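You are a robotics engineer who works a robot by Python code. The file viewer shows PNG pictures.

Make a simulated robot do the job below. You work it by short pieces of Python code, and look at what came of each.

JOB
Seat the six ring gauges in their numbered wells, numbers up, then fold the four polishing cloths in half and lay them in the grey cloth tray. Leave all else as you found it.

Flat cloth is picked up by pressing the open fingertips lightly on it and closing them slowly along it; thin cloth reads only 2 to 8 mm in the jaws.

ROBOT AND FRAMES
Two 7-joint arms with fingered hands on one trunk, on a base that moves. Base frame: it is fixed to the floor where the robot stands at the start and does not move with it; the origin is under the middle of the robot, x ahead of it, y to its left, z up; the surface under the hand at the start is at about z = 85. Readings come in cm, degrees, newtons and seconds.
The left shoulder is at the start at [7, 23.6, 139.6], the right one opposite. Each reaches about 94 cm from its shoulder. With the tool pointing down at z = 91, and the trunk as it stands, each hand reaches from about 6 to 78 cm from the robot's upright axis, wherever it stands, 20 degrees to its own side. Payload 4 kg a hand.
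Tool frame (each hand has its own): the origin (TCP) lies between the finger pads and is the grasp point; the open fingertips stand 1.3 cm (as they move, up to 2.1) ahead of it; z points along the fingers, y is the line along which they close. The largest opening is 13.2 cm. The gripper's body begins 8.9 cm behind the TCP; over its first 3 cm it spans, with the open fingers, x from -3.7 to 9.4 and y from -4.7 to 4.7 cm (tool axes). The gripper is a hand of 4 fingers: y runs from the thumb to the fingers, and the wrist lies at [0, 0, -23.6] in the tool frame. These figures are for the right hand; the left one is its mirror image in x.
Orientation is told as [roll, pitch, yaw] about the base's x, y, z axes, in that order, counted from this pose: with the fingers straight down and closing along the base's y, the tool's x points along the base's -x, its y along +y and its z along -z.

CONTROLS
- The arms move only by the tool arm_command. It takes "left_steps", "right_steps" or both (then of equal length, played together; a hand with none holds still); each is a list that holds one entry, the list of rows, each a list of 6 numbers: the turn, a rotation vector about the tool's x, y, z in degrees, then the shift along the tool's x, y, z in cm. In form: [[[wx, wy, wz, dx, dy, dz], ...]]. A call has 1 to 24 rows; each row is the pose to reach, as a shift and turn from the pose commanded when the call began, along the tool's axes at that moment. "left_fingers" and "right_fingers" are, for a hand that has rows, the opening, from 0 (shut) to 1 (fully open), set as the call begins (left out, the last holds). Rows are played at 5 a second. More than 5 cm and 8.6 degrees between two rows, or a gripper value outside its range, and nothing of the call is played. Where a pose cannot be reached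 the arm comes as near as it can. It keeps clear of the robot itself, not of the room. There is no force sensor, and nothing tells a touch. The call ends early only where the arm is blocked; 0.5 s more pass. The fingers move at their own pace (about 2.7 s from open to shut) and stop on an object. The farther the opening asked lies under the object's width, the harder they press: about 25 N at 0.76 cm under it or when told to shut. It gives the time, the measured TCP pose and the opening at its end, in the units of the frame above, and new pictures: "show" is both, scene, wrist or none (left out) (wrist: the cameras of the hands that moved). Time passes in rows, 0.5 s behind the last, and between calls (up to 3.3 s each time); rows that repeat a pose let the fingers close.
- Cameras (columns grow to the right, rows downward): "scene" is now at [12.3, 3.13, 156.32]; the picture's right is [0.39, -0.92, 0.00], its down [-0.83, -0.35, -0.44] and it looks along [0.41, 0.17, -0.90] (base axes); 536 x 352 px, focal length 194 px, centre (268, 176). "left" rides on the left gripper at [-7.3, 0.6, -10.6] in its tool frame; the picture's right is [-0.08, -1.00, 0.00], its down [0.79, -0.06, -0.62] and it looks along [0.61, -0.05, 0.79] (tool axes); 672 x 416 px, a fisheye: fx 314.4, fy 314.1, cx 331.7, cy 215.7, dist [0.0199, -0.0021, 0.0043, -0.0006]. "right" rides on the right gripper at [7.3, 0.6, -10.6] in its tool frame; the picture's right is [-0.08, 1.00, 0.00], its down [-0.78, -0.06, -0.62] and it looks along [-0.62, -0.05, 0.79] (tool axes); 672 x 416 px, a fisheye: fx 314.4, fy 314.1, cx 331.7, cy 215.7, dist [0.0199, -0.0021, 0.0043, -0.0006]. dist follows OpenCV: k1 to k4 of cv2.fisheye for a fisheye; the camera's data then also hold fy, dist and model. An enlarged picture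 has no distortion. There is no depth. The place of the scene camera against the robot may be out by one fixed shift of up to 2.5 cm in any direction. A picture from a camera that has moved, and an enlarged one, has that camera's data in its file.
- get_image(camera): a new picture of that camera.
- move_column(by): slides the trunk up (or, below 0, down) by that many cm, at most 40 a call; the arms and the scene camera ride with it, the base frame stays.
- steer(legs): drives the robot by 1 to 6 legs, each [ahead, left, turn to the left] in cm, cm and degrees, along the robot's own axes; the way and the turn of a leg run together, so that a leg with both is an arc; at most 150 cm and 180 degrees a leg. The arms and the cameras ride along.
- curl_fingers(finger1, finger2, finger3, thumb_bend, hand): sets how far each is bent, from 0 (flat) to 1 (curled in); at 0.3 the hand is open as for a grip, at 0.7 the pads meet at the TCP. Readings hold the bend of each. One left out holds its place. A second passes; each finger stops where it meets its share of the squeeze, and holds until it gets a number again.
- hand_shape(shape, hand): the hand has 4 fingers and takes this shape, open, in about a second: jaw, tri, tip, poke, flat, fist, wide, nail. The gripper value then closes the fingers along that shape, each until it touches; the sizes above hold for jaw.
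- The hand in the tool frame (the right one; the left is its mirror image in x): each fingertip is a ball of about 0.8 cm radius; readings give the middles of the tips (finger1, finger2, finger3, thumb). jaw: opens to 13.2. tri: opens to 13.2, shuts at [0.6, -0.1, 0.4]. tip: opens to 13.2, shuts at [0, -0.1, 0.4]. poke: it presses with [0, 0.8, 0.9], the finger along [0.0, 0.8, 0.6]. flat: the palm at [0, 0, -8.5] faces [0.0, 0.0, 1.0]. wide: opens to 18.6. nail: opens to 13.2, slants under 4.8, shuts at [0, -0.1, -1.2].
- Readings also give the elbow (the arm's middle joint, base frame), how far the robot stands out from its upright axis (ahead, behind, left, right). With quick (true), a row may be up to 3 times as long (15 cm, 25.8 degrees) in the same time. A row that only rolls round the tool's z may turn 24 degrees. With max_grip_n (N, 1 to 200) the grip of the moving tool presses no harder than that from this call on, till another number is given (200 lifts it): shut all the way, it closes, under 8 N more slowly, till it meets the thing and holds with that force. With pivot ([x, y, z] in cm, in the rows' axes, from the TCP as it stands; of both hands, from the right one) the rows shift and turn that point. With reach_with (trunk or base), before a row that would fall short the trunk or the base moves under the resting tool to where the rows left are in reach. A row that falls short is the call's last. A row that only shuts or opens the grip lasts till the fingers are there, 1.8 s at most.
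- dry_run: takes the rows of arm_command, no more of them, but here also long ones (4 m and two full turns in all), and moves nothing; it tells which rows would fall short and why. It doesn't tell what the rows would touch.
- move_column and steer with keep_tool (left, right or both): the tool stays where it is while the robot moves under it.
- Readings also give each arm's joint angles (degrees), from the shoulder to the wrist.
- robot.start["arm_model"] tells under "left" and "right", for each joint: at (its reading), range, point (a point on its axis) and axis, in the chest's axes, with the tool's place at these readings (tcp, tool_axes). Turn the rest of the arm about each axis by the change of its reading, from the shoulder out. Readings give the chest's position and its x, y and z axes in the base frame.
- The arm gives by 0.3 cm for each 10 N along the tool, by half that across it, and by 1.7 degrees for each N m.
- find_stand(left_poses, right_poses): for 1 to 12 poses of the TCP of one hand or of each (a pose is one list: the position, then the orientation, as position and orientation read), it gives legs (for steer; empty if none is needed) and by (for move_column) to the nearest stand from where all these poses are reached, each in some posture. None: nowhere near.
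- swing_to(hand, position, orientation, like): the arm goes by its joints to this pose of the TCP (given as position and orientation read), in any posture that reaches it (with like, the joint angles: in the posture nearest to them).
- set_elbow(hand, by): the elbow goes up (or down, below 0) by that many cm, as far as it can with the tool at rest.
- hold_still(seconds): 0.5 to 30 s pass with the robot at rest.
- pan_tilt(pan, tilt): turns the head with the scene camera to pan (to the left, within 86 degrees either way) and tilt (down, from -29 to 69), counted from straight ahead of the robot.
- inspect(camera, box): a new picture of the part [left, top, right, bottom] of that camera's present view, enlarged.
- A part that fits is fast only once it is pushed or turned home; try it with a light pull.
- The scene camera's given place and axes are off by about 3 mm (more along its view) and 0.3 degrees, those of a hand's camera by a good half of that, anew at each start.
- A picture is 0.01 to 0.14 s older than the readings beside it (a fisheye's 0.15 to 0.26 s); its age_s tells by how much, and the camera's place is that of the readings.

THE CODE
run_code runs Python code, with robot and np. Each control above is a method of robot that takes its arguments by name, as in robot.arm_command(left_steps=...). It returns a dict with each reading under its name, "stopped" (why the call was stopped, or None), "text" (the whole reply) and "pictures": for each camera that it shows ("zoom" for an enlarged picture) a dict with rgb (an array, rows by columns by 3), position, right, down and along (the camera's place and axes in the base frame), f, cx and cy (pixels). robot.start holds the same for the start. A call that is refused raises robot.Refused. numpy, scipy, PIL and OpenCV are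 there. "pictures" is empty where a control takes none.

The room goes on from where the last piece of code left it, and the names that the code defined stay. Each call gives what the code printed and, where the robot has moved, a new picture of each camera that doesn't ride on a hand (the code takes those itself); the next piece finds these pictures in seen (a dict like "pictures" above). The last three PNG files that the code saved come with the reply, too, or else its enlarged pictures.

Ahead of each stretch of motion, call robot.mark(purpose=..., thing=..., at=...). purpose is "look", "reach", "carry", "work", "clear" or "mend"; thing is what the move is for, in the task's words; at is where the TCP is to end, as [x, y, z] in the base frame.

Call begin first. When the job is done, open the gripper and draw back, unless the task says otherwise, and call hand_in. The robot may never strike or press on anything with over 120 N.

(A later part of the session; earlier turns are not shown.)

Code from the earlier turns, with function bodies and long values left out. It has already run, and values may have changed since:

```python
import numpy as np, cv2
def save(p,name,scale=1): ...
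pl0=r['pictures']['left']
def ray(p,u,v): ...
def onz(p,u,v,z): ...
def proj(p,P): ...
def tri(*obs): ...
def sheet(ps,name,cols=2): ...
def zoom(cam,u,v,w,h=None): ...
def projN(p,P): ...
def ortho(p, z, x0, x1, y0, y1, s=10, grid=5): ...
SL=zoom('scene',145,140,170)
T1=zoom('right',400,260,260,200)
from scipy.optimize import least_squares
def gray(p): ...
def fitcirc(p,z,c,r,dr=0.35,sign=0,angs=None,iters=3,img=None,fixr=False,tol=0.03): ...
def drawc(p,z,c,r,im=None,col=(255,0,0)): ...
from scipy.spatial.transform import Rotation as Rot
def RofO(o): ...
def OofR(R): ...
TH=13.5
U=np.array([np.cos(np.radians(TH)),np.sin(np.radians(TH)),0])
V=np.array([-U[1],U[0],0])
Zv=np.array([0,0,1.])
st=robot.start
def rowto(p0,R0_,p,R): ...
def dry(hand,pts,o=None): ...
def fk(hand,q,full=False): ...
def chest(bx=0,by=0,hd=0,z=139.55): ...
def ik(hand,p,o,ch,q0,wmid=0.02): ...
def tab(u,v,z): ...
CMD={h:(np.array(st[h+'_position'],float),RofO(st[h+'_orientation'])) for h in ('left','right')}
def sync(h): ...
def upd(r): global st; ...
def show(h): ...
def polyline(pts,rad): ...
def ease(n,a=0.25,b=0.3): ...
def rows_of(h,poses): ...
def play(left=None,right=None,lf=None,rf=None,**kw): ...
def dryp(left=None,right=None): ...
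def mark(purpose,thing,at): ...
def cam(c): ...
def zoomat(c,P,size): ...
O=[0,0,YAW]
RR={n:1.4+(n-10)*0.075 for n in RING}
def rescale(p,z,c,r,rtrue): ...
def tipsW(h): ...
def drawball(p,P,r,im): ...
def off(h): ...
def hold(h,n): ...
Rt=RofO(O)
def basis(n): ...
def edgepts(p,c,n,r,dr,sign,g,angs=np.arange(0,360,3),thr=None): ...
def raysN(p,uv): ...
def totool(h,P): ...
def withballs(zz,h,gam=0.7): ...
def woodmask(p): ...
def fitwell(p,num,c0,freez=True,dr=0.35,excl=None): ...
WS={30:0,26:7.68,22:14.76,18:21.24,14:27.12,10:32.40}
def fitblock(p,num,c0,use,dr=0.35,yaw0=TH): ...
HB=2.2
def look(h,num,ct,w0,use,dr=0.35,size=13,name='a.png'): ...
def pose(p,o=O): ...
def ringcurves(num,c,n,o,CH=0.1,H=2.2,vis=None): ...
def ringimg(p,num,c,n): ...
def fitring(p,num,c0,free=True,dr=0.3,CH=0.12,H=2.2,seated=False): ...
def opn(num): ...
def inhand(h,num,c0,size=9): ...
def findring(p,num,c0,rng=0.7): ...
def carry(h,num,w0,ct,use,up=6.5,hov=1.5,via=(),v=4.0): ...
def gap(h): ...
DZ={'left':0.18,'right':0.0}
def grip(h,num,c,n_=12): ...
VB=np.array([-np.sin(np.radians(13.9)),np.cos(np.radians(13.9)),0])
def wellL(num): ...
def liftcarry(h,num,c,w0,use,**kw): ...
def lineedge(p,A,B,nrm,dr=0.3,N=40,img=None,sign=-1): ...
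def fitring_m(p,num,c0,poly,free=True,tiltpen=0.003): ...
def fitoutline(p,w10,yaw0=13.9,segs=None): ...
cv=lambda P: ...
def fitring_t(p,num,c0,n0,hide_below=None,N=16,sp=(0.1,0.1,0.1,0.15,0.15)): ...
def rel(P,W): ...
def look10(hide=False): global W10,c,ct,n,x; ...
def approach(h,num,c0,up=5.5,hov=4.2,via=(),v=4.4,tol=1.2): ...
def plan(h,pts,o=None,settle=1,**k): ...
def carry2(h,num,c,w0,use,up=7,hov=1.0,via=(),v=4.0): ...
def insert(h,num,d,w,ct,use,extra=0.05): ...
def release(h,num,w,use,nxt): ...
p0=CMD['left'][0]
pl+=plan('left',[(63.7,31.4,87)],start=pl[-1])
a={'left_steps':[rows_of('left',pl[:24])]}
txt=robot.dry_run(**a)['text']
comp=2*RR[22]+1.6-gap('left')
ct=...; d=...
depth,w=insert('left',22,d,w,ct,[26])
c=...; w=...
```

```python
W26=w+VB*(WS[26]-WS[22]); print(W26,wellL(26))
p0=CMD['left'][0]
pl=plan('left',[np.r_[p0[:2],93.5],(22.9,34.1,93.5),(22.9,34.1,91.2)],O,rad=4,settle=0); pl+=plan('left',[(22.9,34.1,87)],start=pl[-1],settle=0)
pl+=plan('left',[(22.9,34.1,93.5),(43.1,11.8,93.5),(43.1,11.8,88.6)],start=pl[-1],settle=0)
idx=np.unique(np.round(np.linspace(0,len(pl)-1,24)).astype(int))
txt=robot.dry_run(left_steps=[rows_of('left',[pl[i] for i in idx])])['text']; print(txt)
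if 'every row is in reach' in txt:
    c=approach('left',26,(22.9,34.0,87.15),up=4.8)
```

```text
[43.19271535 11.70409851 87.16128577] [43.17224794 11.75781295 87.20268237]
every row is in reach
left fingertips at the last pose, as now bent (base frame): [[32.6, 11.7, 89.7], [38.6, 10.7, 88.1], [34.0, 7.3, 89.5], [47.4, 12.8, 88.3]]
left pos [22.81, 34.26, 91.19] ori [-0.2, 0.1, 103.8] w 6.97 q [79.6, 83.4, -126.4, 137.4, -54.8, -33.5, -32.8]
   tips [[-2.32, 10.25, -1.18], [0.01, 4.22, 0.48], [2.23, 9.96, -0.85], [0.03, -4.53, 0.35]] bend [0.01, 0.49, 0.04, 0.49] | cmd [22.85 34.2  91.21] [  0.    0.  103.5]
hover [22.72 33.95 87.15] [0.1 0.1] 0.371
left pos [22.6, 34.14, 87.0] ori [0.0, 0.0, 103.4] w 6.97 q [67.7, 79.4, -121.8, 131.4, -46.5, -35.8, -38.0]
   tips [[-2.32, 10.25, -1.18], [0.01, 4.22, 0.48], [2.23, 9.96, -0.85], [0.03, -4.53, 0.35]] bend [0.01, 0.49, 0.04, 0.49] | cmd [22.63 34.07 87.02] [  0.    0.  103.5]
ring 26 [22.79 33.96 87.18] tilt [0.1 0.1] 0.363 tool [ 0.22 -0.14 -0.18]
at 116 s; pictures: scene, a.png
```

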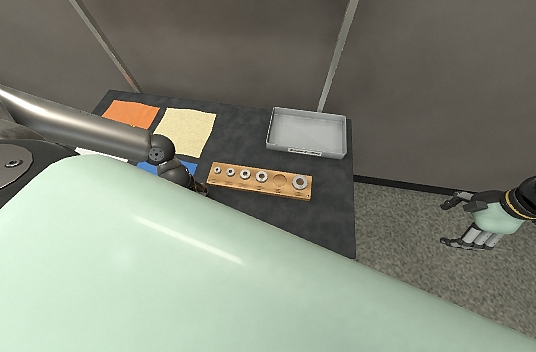

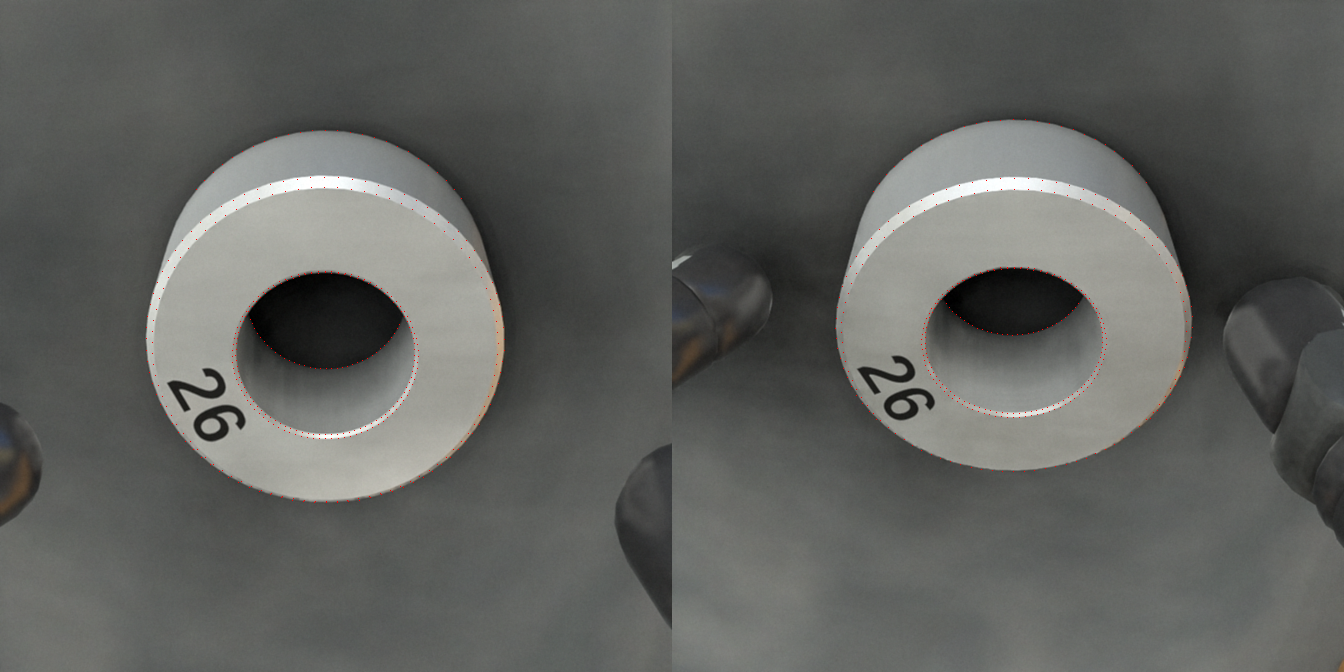

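```python
r=play(left=[(CMD['left'][0]+[0,0,-0.06],CMD['left'][1])]*10,lf=0,max_grip_n=22); show('left'); comp=2*RR[26]+1.6-gap('left'); print('compression',comp)
c,n,z=inhand('left',26,c)
if comp>0.33: d,w,ct,z=carry2('left',26,c,W26,[26],up=6.5,hov=1.5)
```

```text
left pos [22.64, 34.07, 86.93] ori [0.0, 0.0, 103.5] w 4.59 q [67.7, 79.2, -121.9, 131.2, -46.4, -35.8, -38.0]
   tips [[-2.3, 8.01, 0.22], [0.01, 2.95, 0.54], [2.29, 7.82, 0.43], [-0.02, -3.48, 0.37]] bend [0.24, 0.58, 0.27, 0.55] | cmd [22.63 34.07 86.96] [  0.    0.  103.5]
compression 0.3699999999999992
ring 26 [22.75 33.98 87.17] tilt [0.1 0.2] 0.365 tool [ 0.11 -0.08 -0.24]
left pos [43.05, 11.79, 90.6] ori [-0.1, -0.1, 103.4] w 4.59 q [79.9, 28.5, -110.3, 106.2, -68.0, -15.7, -0.3]
   tips [[-2.3, 8.01, 0.22], [0.01, 2.95, 0.54], [2.25, 7.71, 0.38], [-0.02, -3.48, 0.37]] bend [0.24, 0.58, 0.27, 0.55] | cmd [43.08 11.79 90.65] [  0.    0.  103.5]
compression 0.37
ring [43.13 11.68 90.81] tilt [-0.2  0.3] 0.303 tool [ 0.12 -0.05 -0.21] | well [43.11 11.64 86.62 13.5 ] {26: 74} | bottom->well [-0.03 -0.04 -1.98]
at 123 s; pictures: scene, a.png
```

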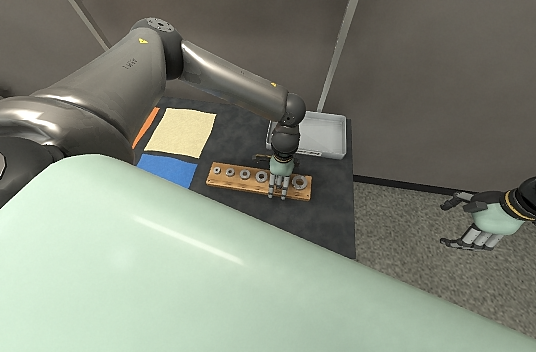

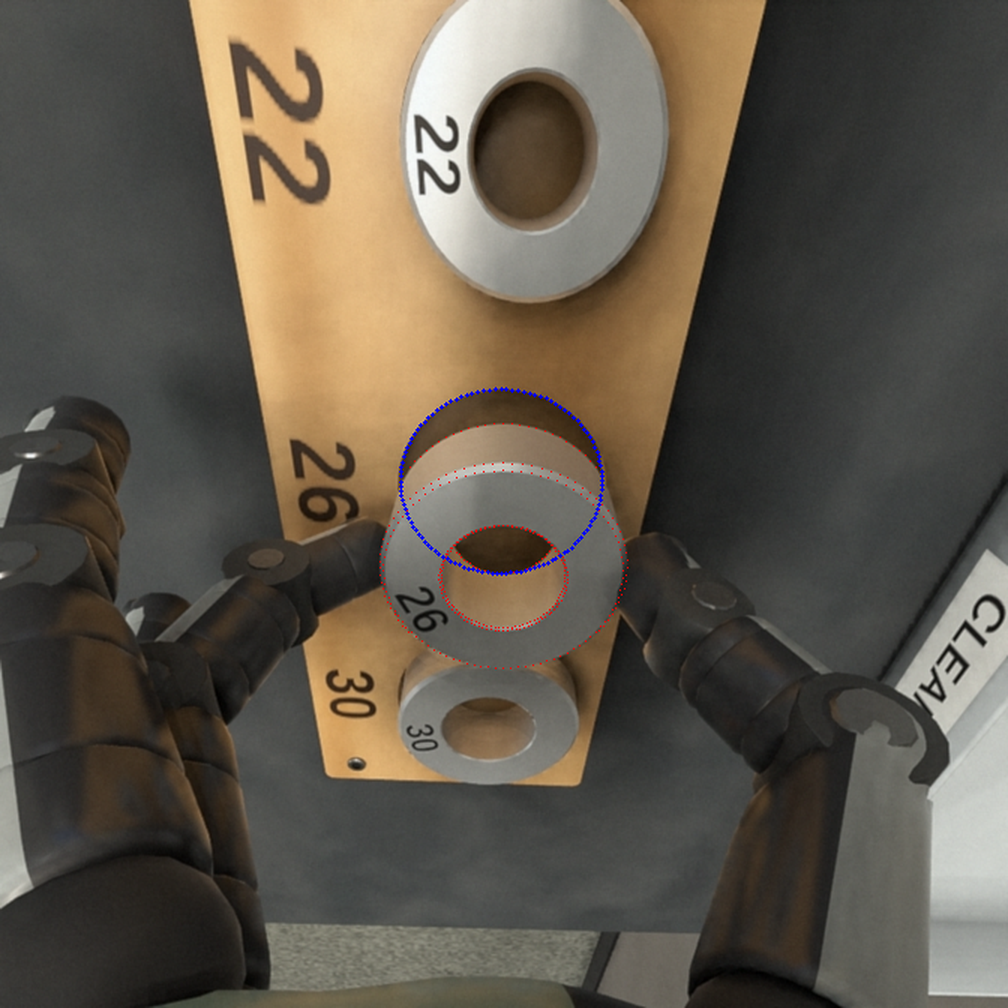

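```python
g=np.log(gray(z)+10)*100; o=np.array(z['position'])
ubb=np.array([np.cos(np.radians(13.95)),np.sin(np.radians(13.95)),0]); x=np.r_[W26,13.95]
for dr in (0.4,0.15):
    u_=np.array([np.cos(np.radians(x[3])),np.sin(np.radians(x[3])),0]); v_=np.array([-u_[1],u_[0],0]); c0=x[:3]
    E=[(raysN(z,lineedge(z,c0+u_*a+v_*b0,c0+u_*a+v_*b1,u_*np.sign(a),dr,30,g)[1]),a) for a,b0,b1 in ((3.78,8,1.5),(-5.78,8,1.5),(3.78,-4,-10),(-5.78,-5,-10))]
    e=edgepts(z,c0,Zv,2.66,dr,1,g,angs=np.arange(0,360,2)); P=np.array([onz(z,*q,c0[2]) for q in e]); e=e[(P-c0)@v_>1.3]; dd=raysN(z,e)
    def f(y):
        u_=np.array([np.cos(np.radians(y[3])),np.sin(np.radians(y[3])),0]); on=lambda D:o+D*((y[2]-o[2])/D[:,2])[:,None]-y[:3]
        return np.r_[np.concatenate([on(D)@u_-a for D,a in E]),np.linalg.norm(on(dd),axis=1)-2.66]
    x=least_squares(f,x,loss='cauchy',f_scale=0.02).x
print(x,np.median(np.abs(f(x))))
c,n,q=fitring(z,26,np.array(st['left_position'])+RofO(st['left_orientation'])@ct); w=x[:3]; d=w-(c-n*HB); print('bottom->well',d)
if abs(w[2]-87.15)<0.2 and np.linalg.norm(d[:2])<0.35:
    p0=CMD['left'][0]; depth=HB+ct[2]-DZ['left']-1.3; z0=st['left_position'][2]
    r=play(left=plan('left',[p0+[d[0],d[1],d[2]*0.55],p0+[d[0],d[1],d[2]-depth-0.05]],v=0.6,rad=0.3,a=0.1,b=0.5)); show('left')
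    went=st['left_position'][2]-z0; print('in by',d[2]-went,'of',depth)
    z=zoomat('left',np.array(st['left_position']),11); save(z,'a.png')
```

```text
[43.07126395 11.78461203 87.13706308 13.96703107] 0.0066504625346870405
bottom->well [-0.06449742  0.10298412 -1.48190586]
left pos [43.05, 11.86, 88.68] ori [-0.1, 0.0, 103.4] w 4.59 q [77.9, 28.1, -111.2, 103.9, -66.0, -16.9, -2.4]
   tips [[-2.3, 8.01, 0.22], [0.01, 2.95, 0.54], [2.25, 7.71, 0.38], [-0.02, -3.48, 0.37]] bend [0.24, 0.58, 0.27, 0.55] | cmd [43.02 11.9  88.61] [  0.    0.  103.5]
in by 0.43809413807525743 of 0.5146031549469277
at 124 s; pictures: scene, a.png
```

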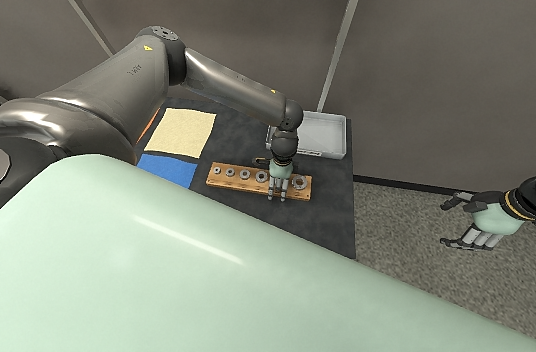

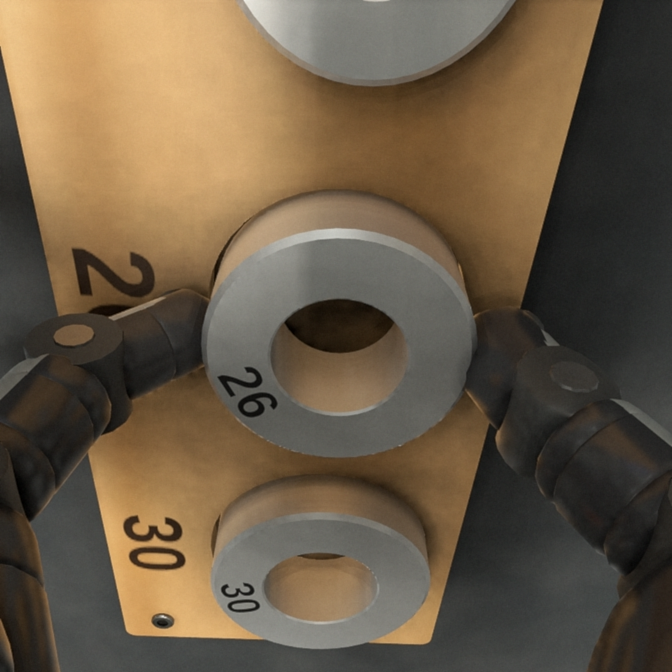

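```python
w,c=release('left',26,w,[],0.6)
zt=zoomat('scene',(70,8,87),50); save(zt,'b.png',2)
print(st['text'])
```

```text
left pos [43.03, 11.8, 88.63] ori [0.1, -0.1, 103.4] w 8.02 q [77.8, 27.9, -111.1, 103.6, -66.1, -16.6, -2.4]
   tips [[-2.31, 10.19, -1.27], [0.02, 4.77, 0.46], [2.35, 9.92, -0.88], [0.02, -4.95, 0.3]] bend [0.01, 0.46, 0.03, 0.45] | cmd [43.02 11.9  88.65] [  0.    0.  103.5]
ring top over block [ 0.15 -0.09  1.27] tilt [0.3 0.3] 0.279 {}
time: 126.1
left_position: [43.03, 11.8, 88.63]
left_orientation: [0.1, -0.1, 103.4]
left_grip_width: 8.02
left_shape: tip
left_bend: [0.01, 0.46, 0.03, 0.45]
left_fingertips: [[-2.31, 10.19, -1.27], [0.02, 4.77, 0.46], [2.35, 9.92, -0.88], [0.02, -4.95, 0.3]]
left_joint angles: [77.8, 27.9, -111.1, 103.6, -66.1, -16.6, -2.4]
left_elbow: [38.11, 37.2, 131.72]
right_position: [41.84, -36.32, 103.99]
right_orientation: [0.1, -0.1, 103.4]
right_grip_width: 7.83
right_shape: jaw
right_bend: [0.47, 0.47, 0.47, 0.46]
right_fingertips: [[2.27, 4.57, 0.57], [0.01, 4.68, 0.48], [-2.32, 4.59, 0.49], [0.05, -4.85, 0.32]]
right_joint angles: [114.9, 67.4, -128.8, 120.8, -71.8, 0.2, -53.1]
right_elbow: [22.0, -54.7, 144.41]
left joints allow a turn about the tool's z of: [180.0, -180.0]
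trunk travel left (down, up): [-87.5, 6.5]
robot x, y, heading: [-0.31, 0.12, -0.1]
stands out: [51.0, 29.0, 44.0, 63.0]
chest position: [0.43, -0.15, 139.56]
chest axes: [[1.0, 0.0, -0.0032], [0.0, 1.0, 0.001], [0.0032, -0.001, 1.0]]
head pan, tilt: [23.1, 63.5]
at 126 s; pictures: scene, a.png, b.png
```

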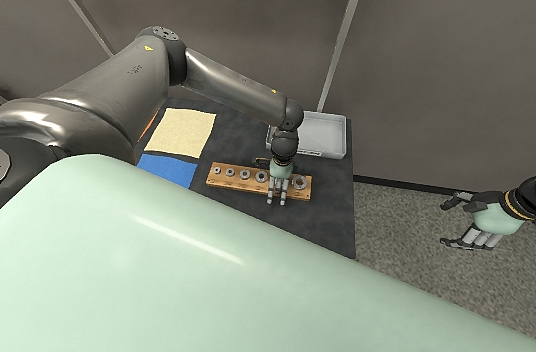

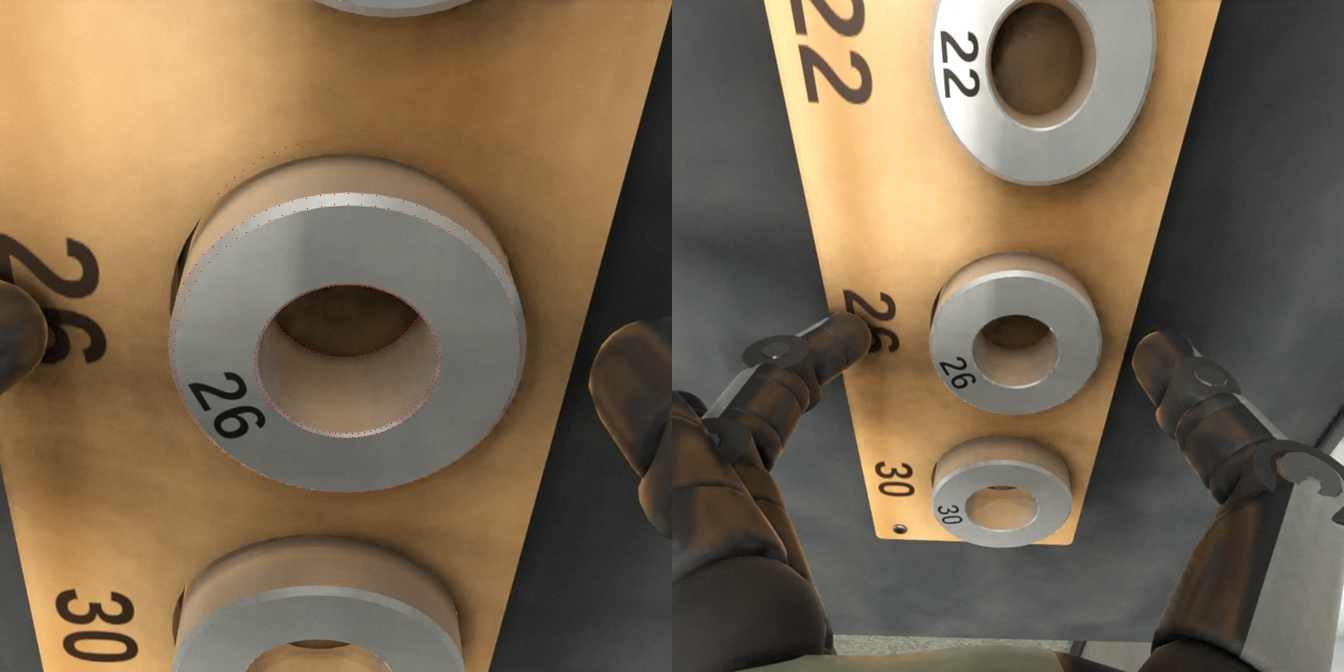

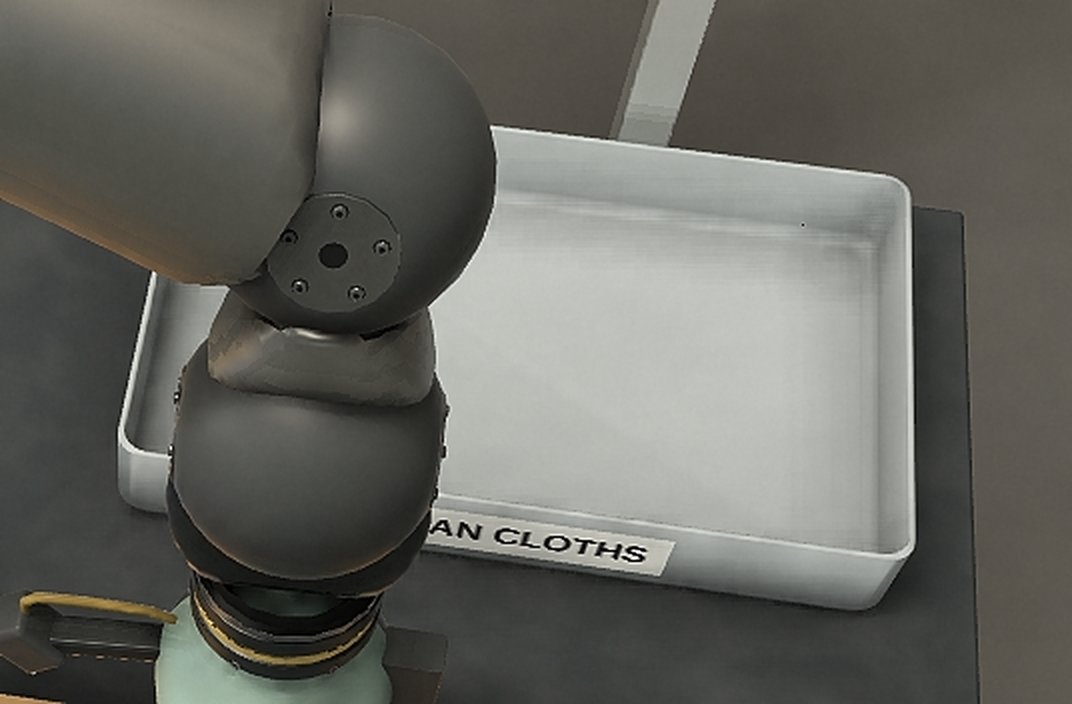

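```python
def uv_(P): return np.round([P@U,P@V,P[2]],1)
for nm,a,b in [('near right rim',(66/1.5,458/1.5),(912/2,553/2)),('far right rim',(212/1.5,706/1.5),(905/2,180/2))]:
    X,e=tri((T1,*a),(zt,*b)); print(nm,uv_(X),e)
for zz in (89.5,90):
    print(zz,[uv_(onz(zt,a/2,b/2,zz)) for a,b in [(119,435),(150,275),(150,452),(860,556),(914,500),(912,220),(500,127),(870,173)]])
print('foot',[uv_(onz(zt,a/2,b/2,85)) for a,b in [(150,511),(700,592),(850,609)]],'table edge',[uv_(onz(zt,a/2,b/2,85)) for a,b in [(963,213),(978,690)]])
pr=cam('right'); save(pr,'a.png',1.6)
zb=zoom('right',450,170,330,300); save(zb,'b.png',1.5)
print(pr['position'])
```

```text
near right rim [ 61.6 -24.4  88. ] [0.33 0.33]
far right rim [ 81.  -23.9  89.2] [0.15 0.15]
89.5 [array([60.8,  8.9, 89.5]), array([69.5,  9.1, 89.5]), array([60.1,  7.5, 89.5]), array([ 59.8, -22. ,  89.5]), array([ 63. , -24.2,  89.5]), array([ 78.3, -24.3,  89.5]), array([80.9, -5.5, 89.5]), array([ 80.8, -22.4,  89.5])]
90 [array([60.4,  8.9, 90. ]), array([69.1,  9. , 90. ]), array([59.8,  7.4, 90. ]), array([ 59.4, -21.8,  90. ]), array([ 62.6, -24. ,  90. ]), array([ 77.8, -24.1,  90. ]), array([80.3, -5.5, 90. ]), array([ 80.3, -22.2,  90. ])]
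foot [array([60.2,  7.5, 85. ]), array([ 60. , -16.7,  85. ]), array([ 60.2, -23.1,  85. ])] table edge [array([ 83.6, -28.3,  85. ]), array([ 57. , -28.4,  85. ])]
[ 42.98 -43.59 114.62]
at 126 s; pictures: a.png, b.png
```

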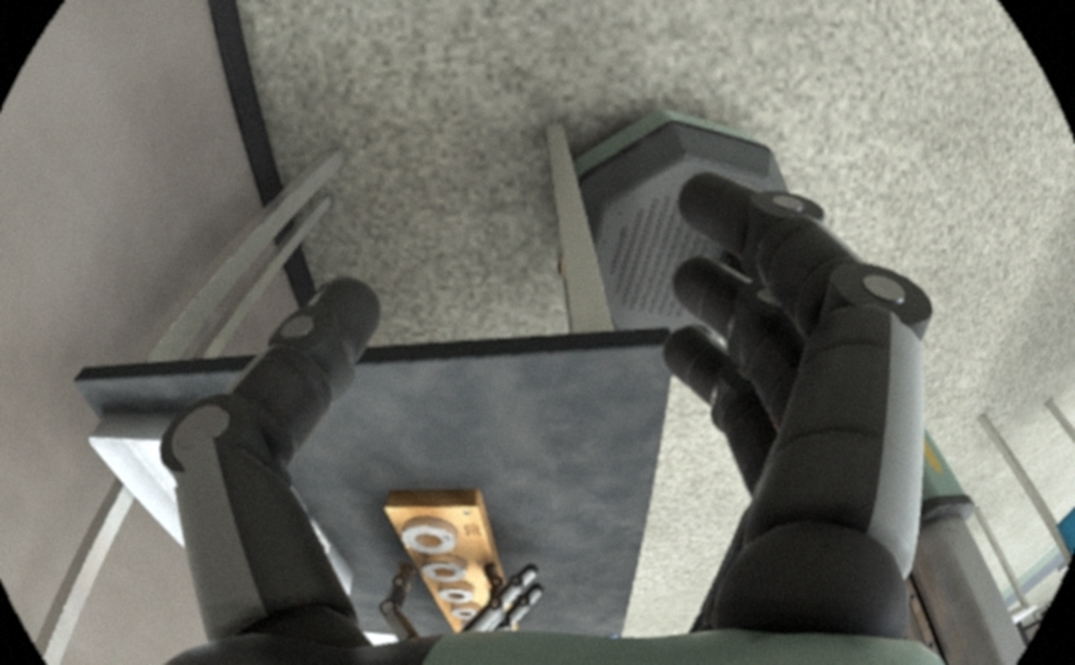

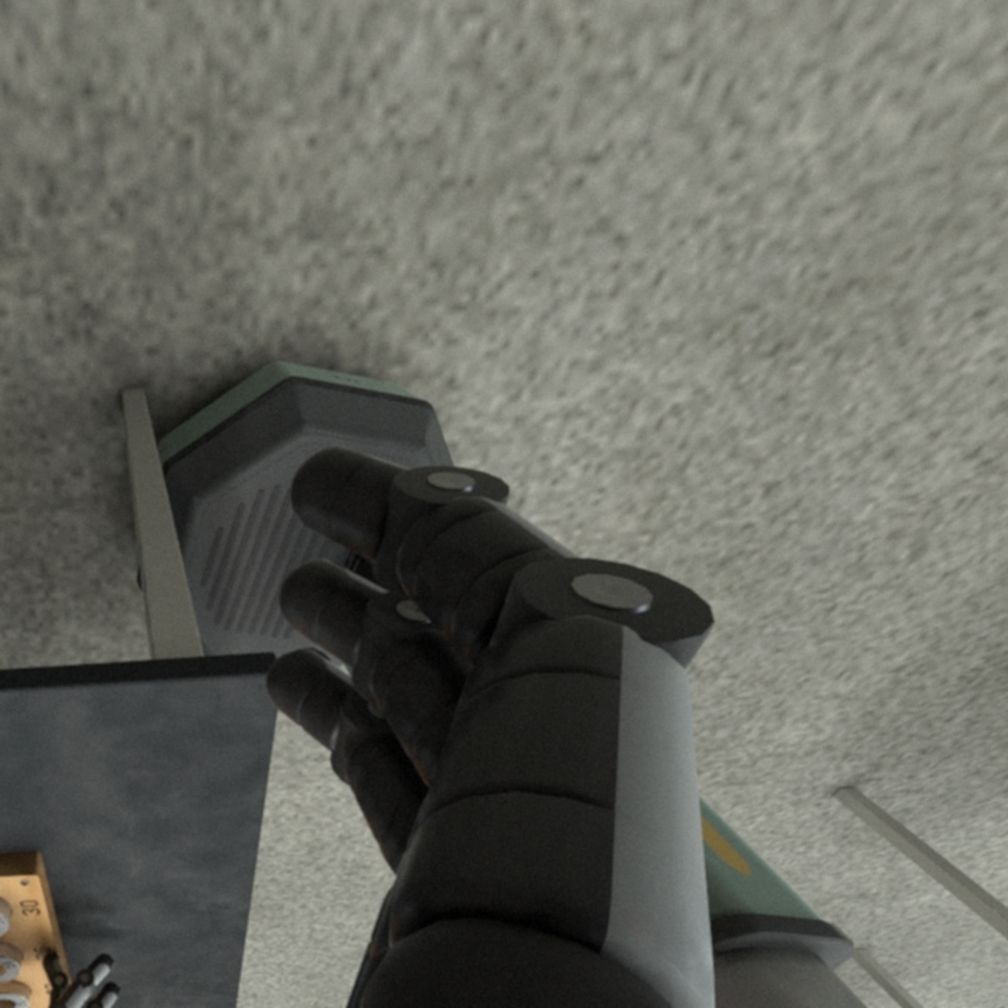

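```python
print('near leg foot',uv_(onz(zb,123/1.5,392/1.5,0)),uv_(onz(zb,143/1.5,390/1.5,0)),'far leg foot',uv_(onz(pr,338/1.6,152/1.6,0)))
for zz in (5,15,22):
    print(zz,[np.round(onz(zb,a/1.5,b/1.5,zz),0) for a,b in [(160,445),(278,362),(430,400),(290,378),(168,462)]])
# cloth outlines in table axes
def orthoT(p,z,u0,u1,v0,v1,s=10,grid=5):
    us=u1-(np.arange(int((u1-u0)*s))+.5)/s; vs=v1-(np.arange(int((v1-v0)*s))+.5)/s
    A,B=np.meshgrid(us,vs,indexing='ij'); P=A[...,None]*U+B[...,None]*V+z*Zv
    a,b=projN(p,P); im=np.ascontiguousarray(cv2.remap(np.asarray(p['rgb']).astype(np.uint8),a.astype(np.float32),b.astype(np.float32),cv2.INTER_CUBIC))
    if grid:
        ov=im.copy()
        for gx in np.arange(np.ceil(u0/grid)*grid,u1,grid): r=int((u1-gx)*s); cv2.line(ov,(0,r),(im.shape[1],r),(0,255,255),1)
        for gy in np.arange(np.ceil(v0/grid)*grid,v1,grid): c=int((v1-gy)*s); cv2.line(ov,(c,0),(c,im.shape[0]),(0,255,255),1)
        im=cv2.addWeighted(im,.7,ov,.3,0)
        for gx in np.arange(np.ceil(u0/grid)*grid,u1,grid): cv2.putText(im,'%g'%gx,(2,int((u1-gx)*s)-2),0,.4,(255,0,0),1)
        for gy in np.arange(np.ceil(v0/grid)*grid,v1,grid): cv2.putText(im,'%g'%gy,(int((v1-gy)*s)+2,12),0,.4,(255,0,0),1)
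    return im
sheet([orthoT(SL,85.2,15,85,30,100,10),orthoT(pl0,85.4,15,85,30,100,10)],'a.png')
def test(bu,bv,hd,zc,pts,tilt=0):
    ch=chest(*tab(bu,bv,0)[:2],TH+hd,zc); out=[]
    for (u,v,z) in pts:
        Ro=Rot.from_rotvec(np.radians(tilt)*V).as_matrix()@Rt
        for h,s in (('left',1),('right',-1)):
            q,e1,e2,el=ik(h,tab(u,v+s*8.5,z),OofR(Ro),ch,np.array([80,20,-115,90,-60,-10,-10.]))
            out.append((h[0],(u,v,z),q.astype(int).tolist(),e1))
    for o_ in out: print('   ',o_)
print('tray from (8,0)'); test(8,0,0,139.5,[(76,-7.4,100),(66,-7.4,104),(66,-7.4,87),(76,-7.4,87)])
```

```text
near leg foot [ 30. -25.   0.] [ 26.5 -25.1   0. ] far leg foot [ 79.9 -24.9   0. ]
5 [array([ 27., -11.,   5.]), array([ 11., -27.,   5.]), array([-17., -25.,   5.]), array([  8., -25.,   5.]), array([25., -8.,  5.])]
15 [array([ 29., -14.,  15.]), array([ 14., -29.,  15.]), array([-11., -27.,  15.]), array([ 11., -27.,  15.]), array([ 27., -11.,  15.])]
22 [array([ 30., -16.,  22.]), array([ 16., -30.,  22.]), array([ -7., -28.,  22.]), array([ 14., -28.,  22.]), array([ 28., -14.,  22.])]
tray from (8,0)
    ('l', (76, -7.4, 100), [92, -15, -143, 33, -56, 44, -29], np.float64(0.02))
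    ('r', (76, -7.4, 100), [93, 8, -123, 47, -67, 23, -47], np.float64(0.0))
    ('l', (66, -7.4, 104), [102, 3, -120, 75, -64, 19, -17], np.float64(0.0))
    ('r', (66, -7.4, 104), [104, 24, -121, 87, -65, 14, -27], np.float64(0.0))
    ('l', (66, -7.4, 87), [75, 0, -110, 52, -66, 0, -35], np.float64(0.0))
    ('r', (66, -7.4, 87), [77, 21, -110, 68, -63, -2, -41], np.float64(0.0))
    ('l', (76, -7.4, 87), [75, -18, -147, 19, -49, 40, -30], np.float64(1.81))
    ('r', (76, -7.4, 87), [77, -3, -139, 25, -52, 34, -44], np.float64(0.02))
at 126 s; pictures: a.png
```

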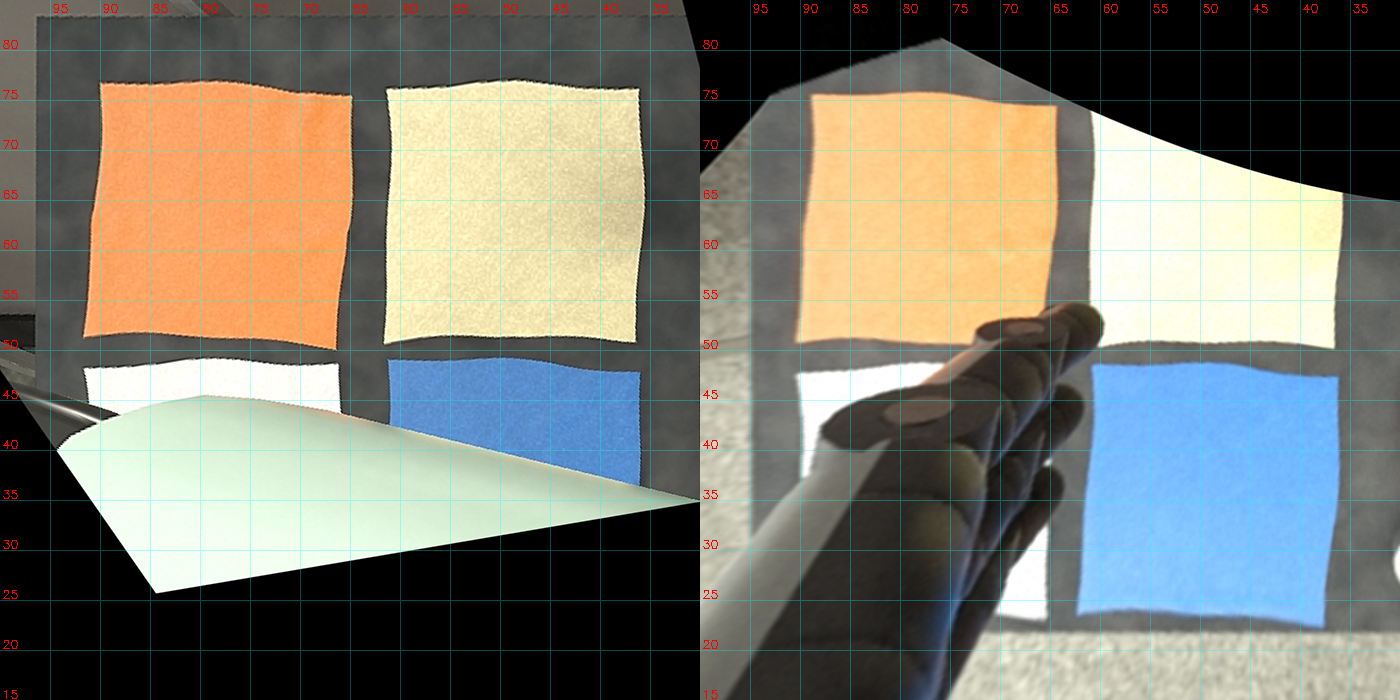

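```python
def Rtl(t): return Rot.from_rotvec(-np.radians(t)*V).as_matrix()@Rt   # t>0: fingers point away from the robot
print(np.round(Rtl(20)[:,2]@U,2),np.round(OofR(Rtl(20)),1))
def test(bu,bv,hd,zc,pts):
    ch=chest(*tab(bu,bv,0)[:2],TH+hd,zc)
    for (u,v,z,t) in pts:
        s_=''
        for h,s in (('left',1),('right',-1)):
            q,e1,e2,el=ik(h,tab(u,v+s*8.5,z),OofR(Rtl(t)),ch,np.array([80,20,-115,90,-60,-10,-10.]))
            s_+=' %s %s e%.1f'%(h[0],q.astype(int).tolist(),e1)
        print('   ',(u,v,z,t),s_)
TR=[(79,-7.4,104,20),(79,-7.4,97,20),(69,-7.4,88,20),(62,-7.4,97,0)]
for zc in (139.5,132):
    print('tray',zc); test(2,3,-8,zc,TR)
    print('yellow'); test(4,47,0,zc,[(63.6,48.7,86.4,0),(63.6,48.7,100,0)])
    print('orange'); test(1,65,10,zc,[(63.5,78,86.4,0),(63.5,78,100,0)])
    print('white'); test(-3,65,15,zc,[(36.3,78.7,86.4,0),(36.3,78.7,100,0)])
    print('blue'); test(-2,42,5,zc,[(35.7,49.3,86.4,0),(35.7,49.3,100,0)])
# knuckle of finger 1 (right hand, opening 7.8; left hand pictures at 4.7)
pr=cam('right'); Rr=RofO(st['right_orientation'])
for uv in [(884/1.6,288/1.6),(790/1.6,202/1.6)]:
    d=Rr.T@ray(pr,*uv); o=totool('right',pr['position']); print(np.round(o+d*(3.7-o[0])/d[0],1))
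```

```text
0.34 [-20.    0.  103.5]
tray 139.5
    (79, -7.4, 104, 20)  l [88, 2, -104, 40, -66, -5, -43] e0.0 r [89, -2, -112, 29, -60, 10, -60] e0.0
    (79, -7.4, 97, 20)  l [60, 1, -36, 37, -52, -63, -96] e0.0 r [83, -7, -131, 23, -47, 21, -49] e0.0
    (69, -7.4, 88, 20)  l [42, 9, -43, 61, -53, -66, -83] e0.0 r [62, 16, -79, 56, -56, -31, -72] e0.0
    (62, -7.4, 97, 0)  l [92, 9, -118, 70, -65, 11, -19] e0.0 r [92, 11, -118, 66, -65, 13, -41] e0.0
yellow
    (63.6, 48.7, 86.4, 0)  l [76, 11, -109, 57, -64, 0, -41] e0.0 r [75, 6, -109, 53, -65, 0, -40] e0.0
    (63.6, 48.7, 100, 0)  l [97, 14, -119, 77, -64, 13, -27] e0.0 r [97, 9, -119, 74, -65, 14, -24] e0.0
orange
    (63.5, 78, 86.4, 0)  l [75, -3, -122, 29, -61, 18, -59] e0.0 r [74, -1, -110, 39, -66, 5, -37] e0.0
    (63.5, 78, 100, 0)  l [94, 7, -121, 56, -66, 20, -47] e0.0 r [95, 6, -120, 64, -65, 17, -19] e0.0
white
    (36.3, 78.7, 86.4, 0)  l [76, 26, -113, 99, -63, -16, -33] e0.0 r [77, 16, -116, 102, -63, -18, 10] e0.0
    (36.3, 78.7, 100, 0)  l [101, 26, -120, 115, -63, -1, -19] e0.0 r [101, 15, -119, 118, -62, -2, 25] e0.0
blue
    (35.7, 49.3, 86.4, 0)  l [75, 29, -115, 108, -63, -22, -18] e0.0 r [77, 14, -117, 104, -63, -19, 3] e0.0
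    (35.7, 49.3, 100, 0)  l [101, 29, -120, 125, -64, -6, -3] e0.0 r [101, 13, -119, 121, -62, -3, 19] e0.0
tray 132
    (79, -7.4, 104, 20)  l [100, 3, -114, 46, -67, 7, -35] e0.0 r [97, -1, -115, 35, -64, 14, -56] e0.0
    (79, -7.4, 97, 20)  l [89, 2, -105, 40, -66, -4, -42] e0.0 r [89, -2, -112, 29, -60, 9, -60] e0.0
    (69, -7.4, 88, 20)  l [82, 13, -104, 70, -63, -20, -26] e0.0 r [79, 18, -98, 67, -60, -18, -52] e0.0
    (62, -7.4, 97, 0)  l [103, 9, -121, 77, -64, 19, -14] e0.0 r [102, 12, -122, 72, -65, 20, -36] e0.0
yellow
    (63.6, 48.7, 86.4, 0)  l [88, 14, -116, 70, -64, 7, -32] e0.0 r [87, 8, -116, 67, -65, 8, -30] e0.0
    (63.6, 48.7, 100, 0)  l [108, 15, -122, 82, -65, 21, -23] e0.0 r [107, 9, -122, 79, -64, 22, -21] e0.0
orange
    (63.5, 78, 86.4, 0)  l [85, 5, -117, 47, -66, 15, -53] e0.0 r [86, 4, -116, 56, -66, 11, -25] e0.0
    (63.5, 78, 100, 0)  l [104, 7, -125, 63, -66, 28, -43] e0.0 r [106, 6, -123, 70, -65, 26, -15] e0.0
white
    (36.3, 78.7, 86.4, 0)  l [90, 26, -118, 109, -63, -9, -24] e0.0 r [91, 15, -119, 112, -63, -10, 19] e0.0
    (36.3, 78.7, 100, 0)  l [113, 26, -120, 120, -63, 9, -15] e0.0 r [113, 16, -117, 123, -61, 8, 29] e0.0
blue
    (35.7, 49.3, 86.4, 0)  l [90, 29, -119, 118, -64, -14, -8] e0.0 r [91, 13, -120, 114, -63, -11, 13] e0.0
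    (35.7, 49.3, 100, 0)  l [114, 29, -119, 130, -64, 5, 2] e0.0 r [113, 14, -116, 126, -61, 8, 23] e0.0
[ 3.7  5.6 -5.2]
[ 3.7  5.5 -1.9]
at 126 s; pictures: none, as the robot has not moved
```

```python
HS=8.5
def Rz(a): return Rot.from_euler('z',a,degrees=True).as_matrix()
def basepose(): x,y,h=st['robot x, y, heading']; return np.array([x,y,0.]),h
def standW(s): return tab(s[0],s[1],0),TH+s[2]
def as_from(stand,p,R):
    # the world pose, now, that becomes (p,R) once the robot has driven to the stand
    b,h=basepose(); b2,h2=standW(stand); M=Rz(h-h2); return b+M@(np.array(p)-b2),M@R
def drive(stand):
    b,h=basepose(); b2,h2=standW(stand); d=Rz(-h)@(b2-b); dh=h2-h
    # way and turn run together: give the twist whose arc ends at the stand
    a=np.radians(dh)
    if abs(a)>1e-3:
        Vm=np.array([[np.sin(a),-(1-np.cos(a))],[1-np.cos(a),np.sin(a)]])/a; tw=np.linalg.solve(Vm,d[:2])
    else: tw=d[:2]
    leg=[float(x) for x in (*(tw if ARC else d[:2]),dh)]
    r=upd(robot.steer(legs=[leg])); sync('left'); sync('right'); b,h=basepose()
    print('leg',np.round(leg,1),'stopped',r['stopped'],'at',uv_(b)[:2],round(h-TH,1),'wanted',stand); return r
ARC=True
S_Y=(4,47,0); S_T=(7,9,-12)
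YC=(63.6,48.7)
pL,RL=as_from(S_Y,tab(YC[0],YC[1]+HS,96),Rt); pR,RR_=as_from(S_Y,tab(YC[0],YC[1]-HS,96),Rt)
PL=plan('left',[CMD['left'][0]+[0,0,8],pL],OofR(RL),rot=(0.3,1),rad=6,n=12,settle=0)
PR=plan('right',[pR+[-4,-8,3],pR],OofR(RR_),rad=10,n=12,settle=0)
dryp(left=PL,right=PR)
mark('clear','ring gauge 26',pL)
r=play(left=PL,right=PR,rf=0.42); show('left'); show('right')
r=upd(robot.hand_shape(shape='jaw',hand='left'))
mark('reach','yellow polishing cloth',tab(YC[0],YC[1]+HS,86.4))
r=drive(S_Y); show('left'); show('right'); print(st['stands out'])
```

```text
12 rows: every row is in reach
left fingertips at the last pose, as now bent (base frame): [[49.1, 12.5, 97.2], [54.6, 10.2, 95.5], [49.4, 7.9, 96.9], [64.3, 10.2, 95.7]]
right fingertips at the last pose, as now bent (base frame): [[54.6, -9.2, 95.6], [54.5, -6.9, 95.6], [54.6, -4.6, 95.6], [64.0, -6.9, 95.8]]
left pos [59.34, 10.26, 95.99] ori [0.1, 0.3, 89.9] w 7.86 q [87.6, 16.1, -109.6, 72.7, -69.6, 3.7, -32.4]
   tips [[-2.31, 10.19, -1.27], [0.03, 4.7, 0.7], [2.35, 9.92, -0.88], [0.02, -4.95, 0.3]] bend [0.01, 0.47, 0.03, 0.46] | cmd [59.31 10.22 96.  ] [ 0.   0.  89.9]
right pos [59.28, -6.86, 96.12] ori [-0.3, -0.1, 90.1] w 5.62 q [92.1, 9.8, -118.3, 72.3, -63.4, 9.7, -25.6]
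   tips [[2.24, 3.66, 0.6], [-0.05, 3.61, 0.52], [-2.31, 3.61, 0.5], [0.03, -3.77, 0.42]] bend [0.53, 0.53, 0.53, 0.53] | cmd [59.28 -6.78 96.  ] [ 0.   0.  89.9]
leg [-1.3 47.1 13.6] stopped None at [ 4.1 47. ] 0.6 wanted (4, 47, 0)
left pos [48.01, 70.98, 95.94] ori [0.2, 0.0, 104.0] w 13.2 q [87.6, 15.8, -109.8, 72.3, -69.7, 3.8, -32.5]
   tips [[-2.27, 7.47, 0.54], [-0.01, 7.36, 0.47], [2.26, 7.44, 0.5], [0.01, -7.55, 0.4]] bend [0.3, 0.3, 0.3, 0.3] | cmd [48.01 70.98 95.94] [  0.2   0.  104. ]
right pos [52.11, 54.29, 96.1] ori [-0.2, -0.1, 104.2] w 5.62 q [92.1, 9.8, -118.4, 72.4, -63.4, 9.7, -25.6]
   tips [[2.24, 3.66, 0.6], [-0.05, 3.61, 0.52], [-2.31, 3.61, 0.5], [0.03, -3.77, 0.42]] bend [0.53, 0.53, 0.53, 0.53] | cmd [52.11 54.29 96.1 ] [-2.000e-01 -1.000e-01  1.042e+02]
[68.0, 29.0, 38.0, 35.0]
at 134 s; pictures: scene
```

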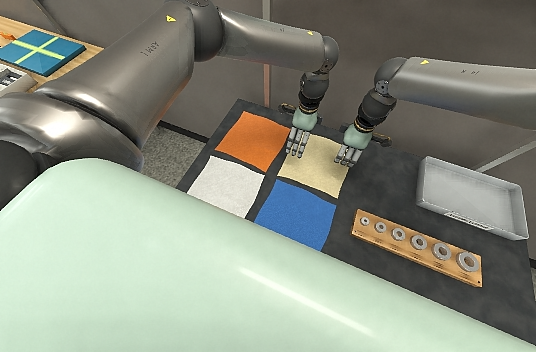

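```python
pl_=cam('left'); pr_=cam('right')
sheet([pl_,pr_],'a.png')
sheet([orthoT(pl_,85.2,45,80,31,66,18),orthoT(pr_,85.4,45,80,31,66,18)],'b.png')
zb_=zoomat('scene',tab(44.6,9,88),52); save(zb_,'c.png',2)
print(uv_(np.array(st['left_position'])),uv_(np.array(st['right_position'])))
```

```text
[63.3 57.8 95.9] [63.3 40.6 96.1]
at 134 s; pictures: a.png, b.png, c.png
```

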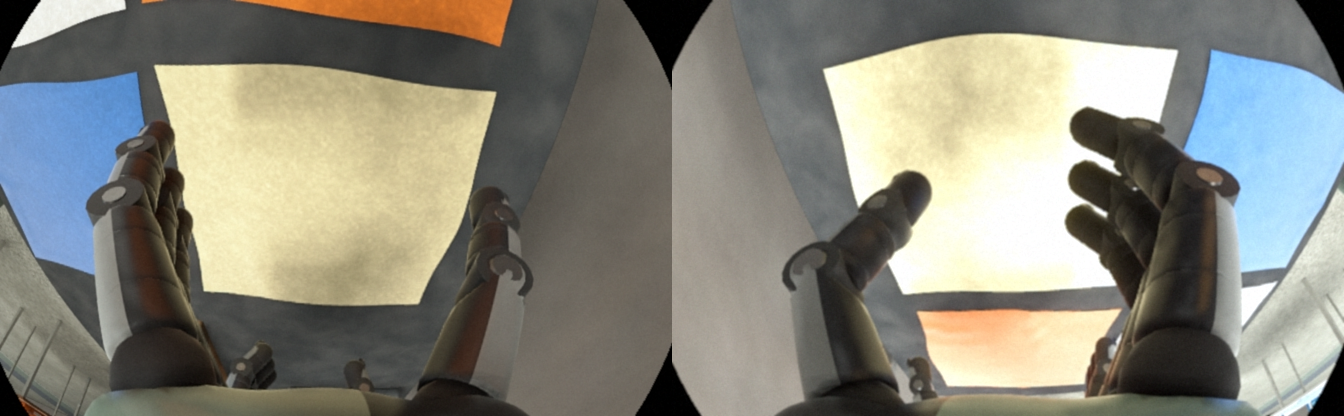

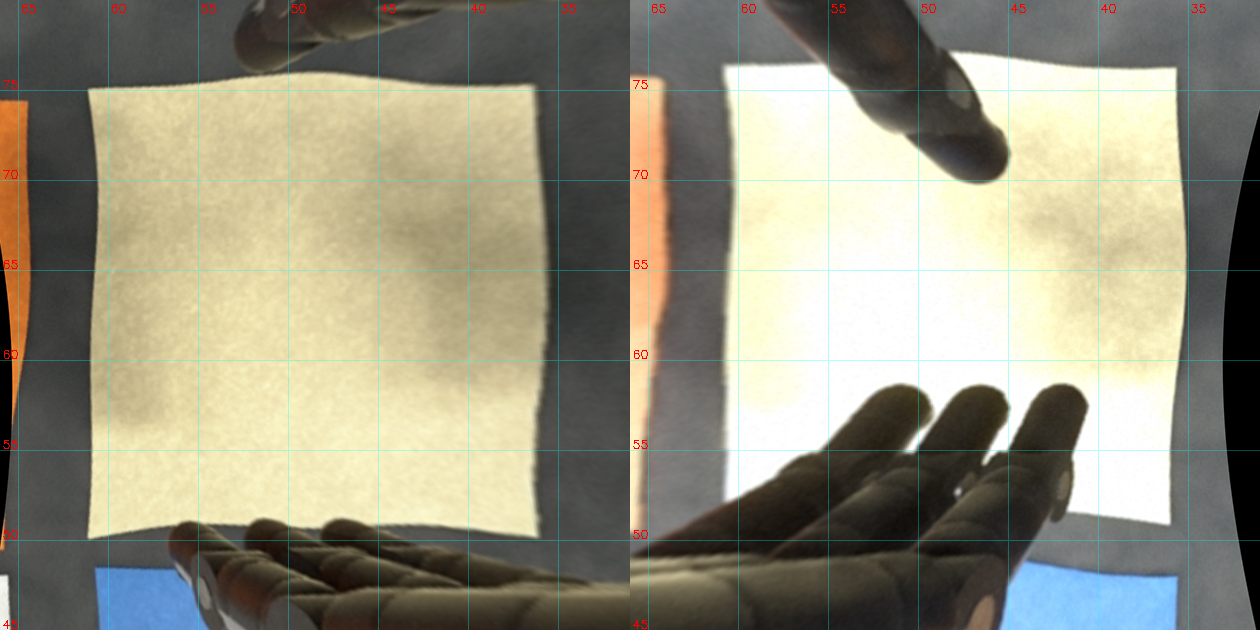

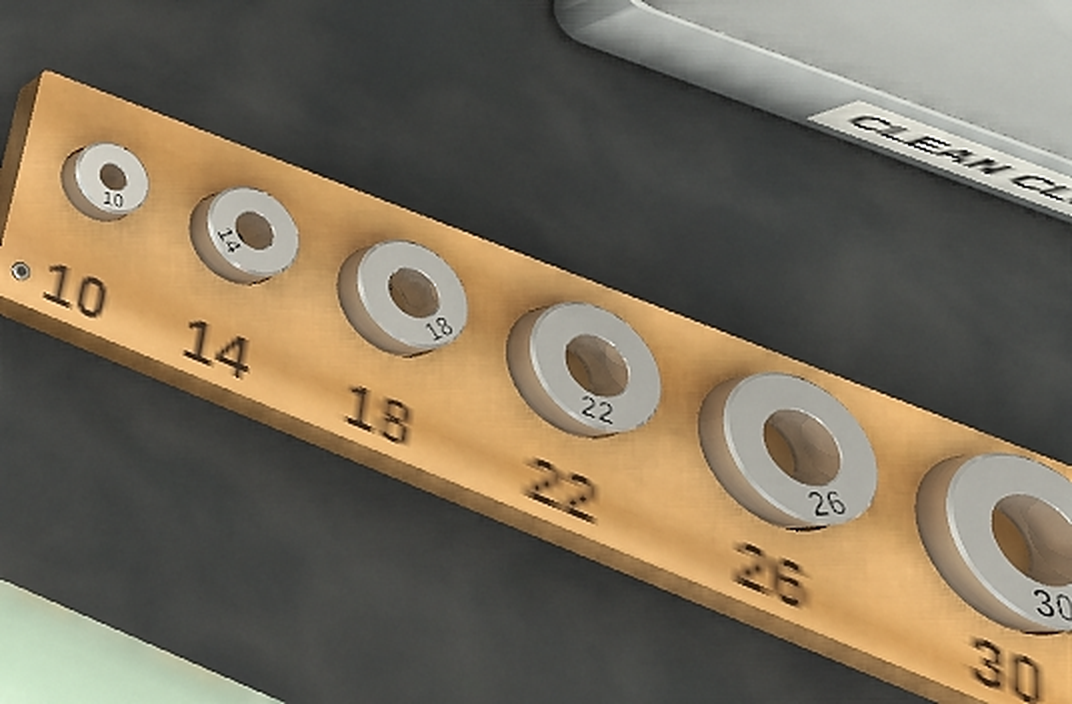

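```python
W0=0.42
def press(h): return st[h+'_position'][2]-CMD[h][0][2]
def down_on(name,L,R,zl,zr,n=10,via=None):
    tl=tab(L[0]-0.1,L[1],zl); tr=tab(R[0]-0.1,R[1],zr)
    mark('reach',name+' polishing cloth',tl)
    PL=plan('left',[tl+[0,0,4],tl],O,n=n,rad=3,b=0.55,rot=(0,0.6)); PR=plan('right',[tr+[0,0,4],tr],O,n=n,rad=3,b=0.55,rot=(0,0.6))
    r=play(left=PL,right=PR,lf=W0,rf=W0); show('left'); show('right'); print('press',round(press('left'),2),round(press('right'),2))
def views(name='a.png',size=16):
    ims=[]
    for h in ('left','right'):
        ims.append(cam(h))
    sheet(ims,name)
down_on('yellow',(62.9,56.95),(63.8,39.75),86.35,86.4)
sheet([zoomat(h,np.array(st[h+'_position'])-[0,0,1],12) for h in ('left','right')],'a.png')
```

```text
left pos [47.76, 70.12, 86.52] ori [-0.1, -0.1, 103.6] w 5.59 q [78.2, 10.3, -113.6, 60.9, -61.9, 1.4, -37.0]
   tips [[-2.28, 3.5, 0.5], [0.06, 3.63, 0.53], [2.27, 3.62, 0.54], [-0.02, -3.81, 0.34]] bend [0.53, 0.53, 0.53, 0.53] | cmd [47.77 70.04 86.35] [  0.    0.  103.5]
right pos [52.62, 53.73, 86.61] ori [-0.1, 0.0, 103.7] w 5.62 q [81.6, 5.6, -122.5, 59.1, -56.6, 8.7, -31.0]
   tips [[2.33, 3.62, 0.44], [-0.05, 3.61, 0.52], [-2.31, 3.61, 0.5], [0.03, -3.77, 0.42]] bend [0.53, 0.53, 0.53, 0.53] | cmd [52.66 53.52 86.4 ] [  0.    0.  103.5]
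press 0.17 0.21
at 136 s; pictures: scene, a.png
```

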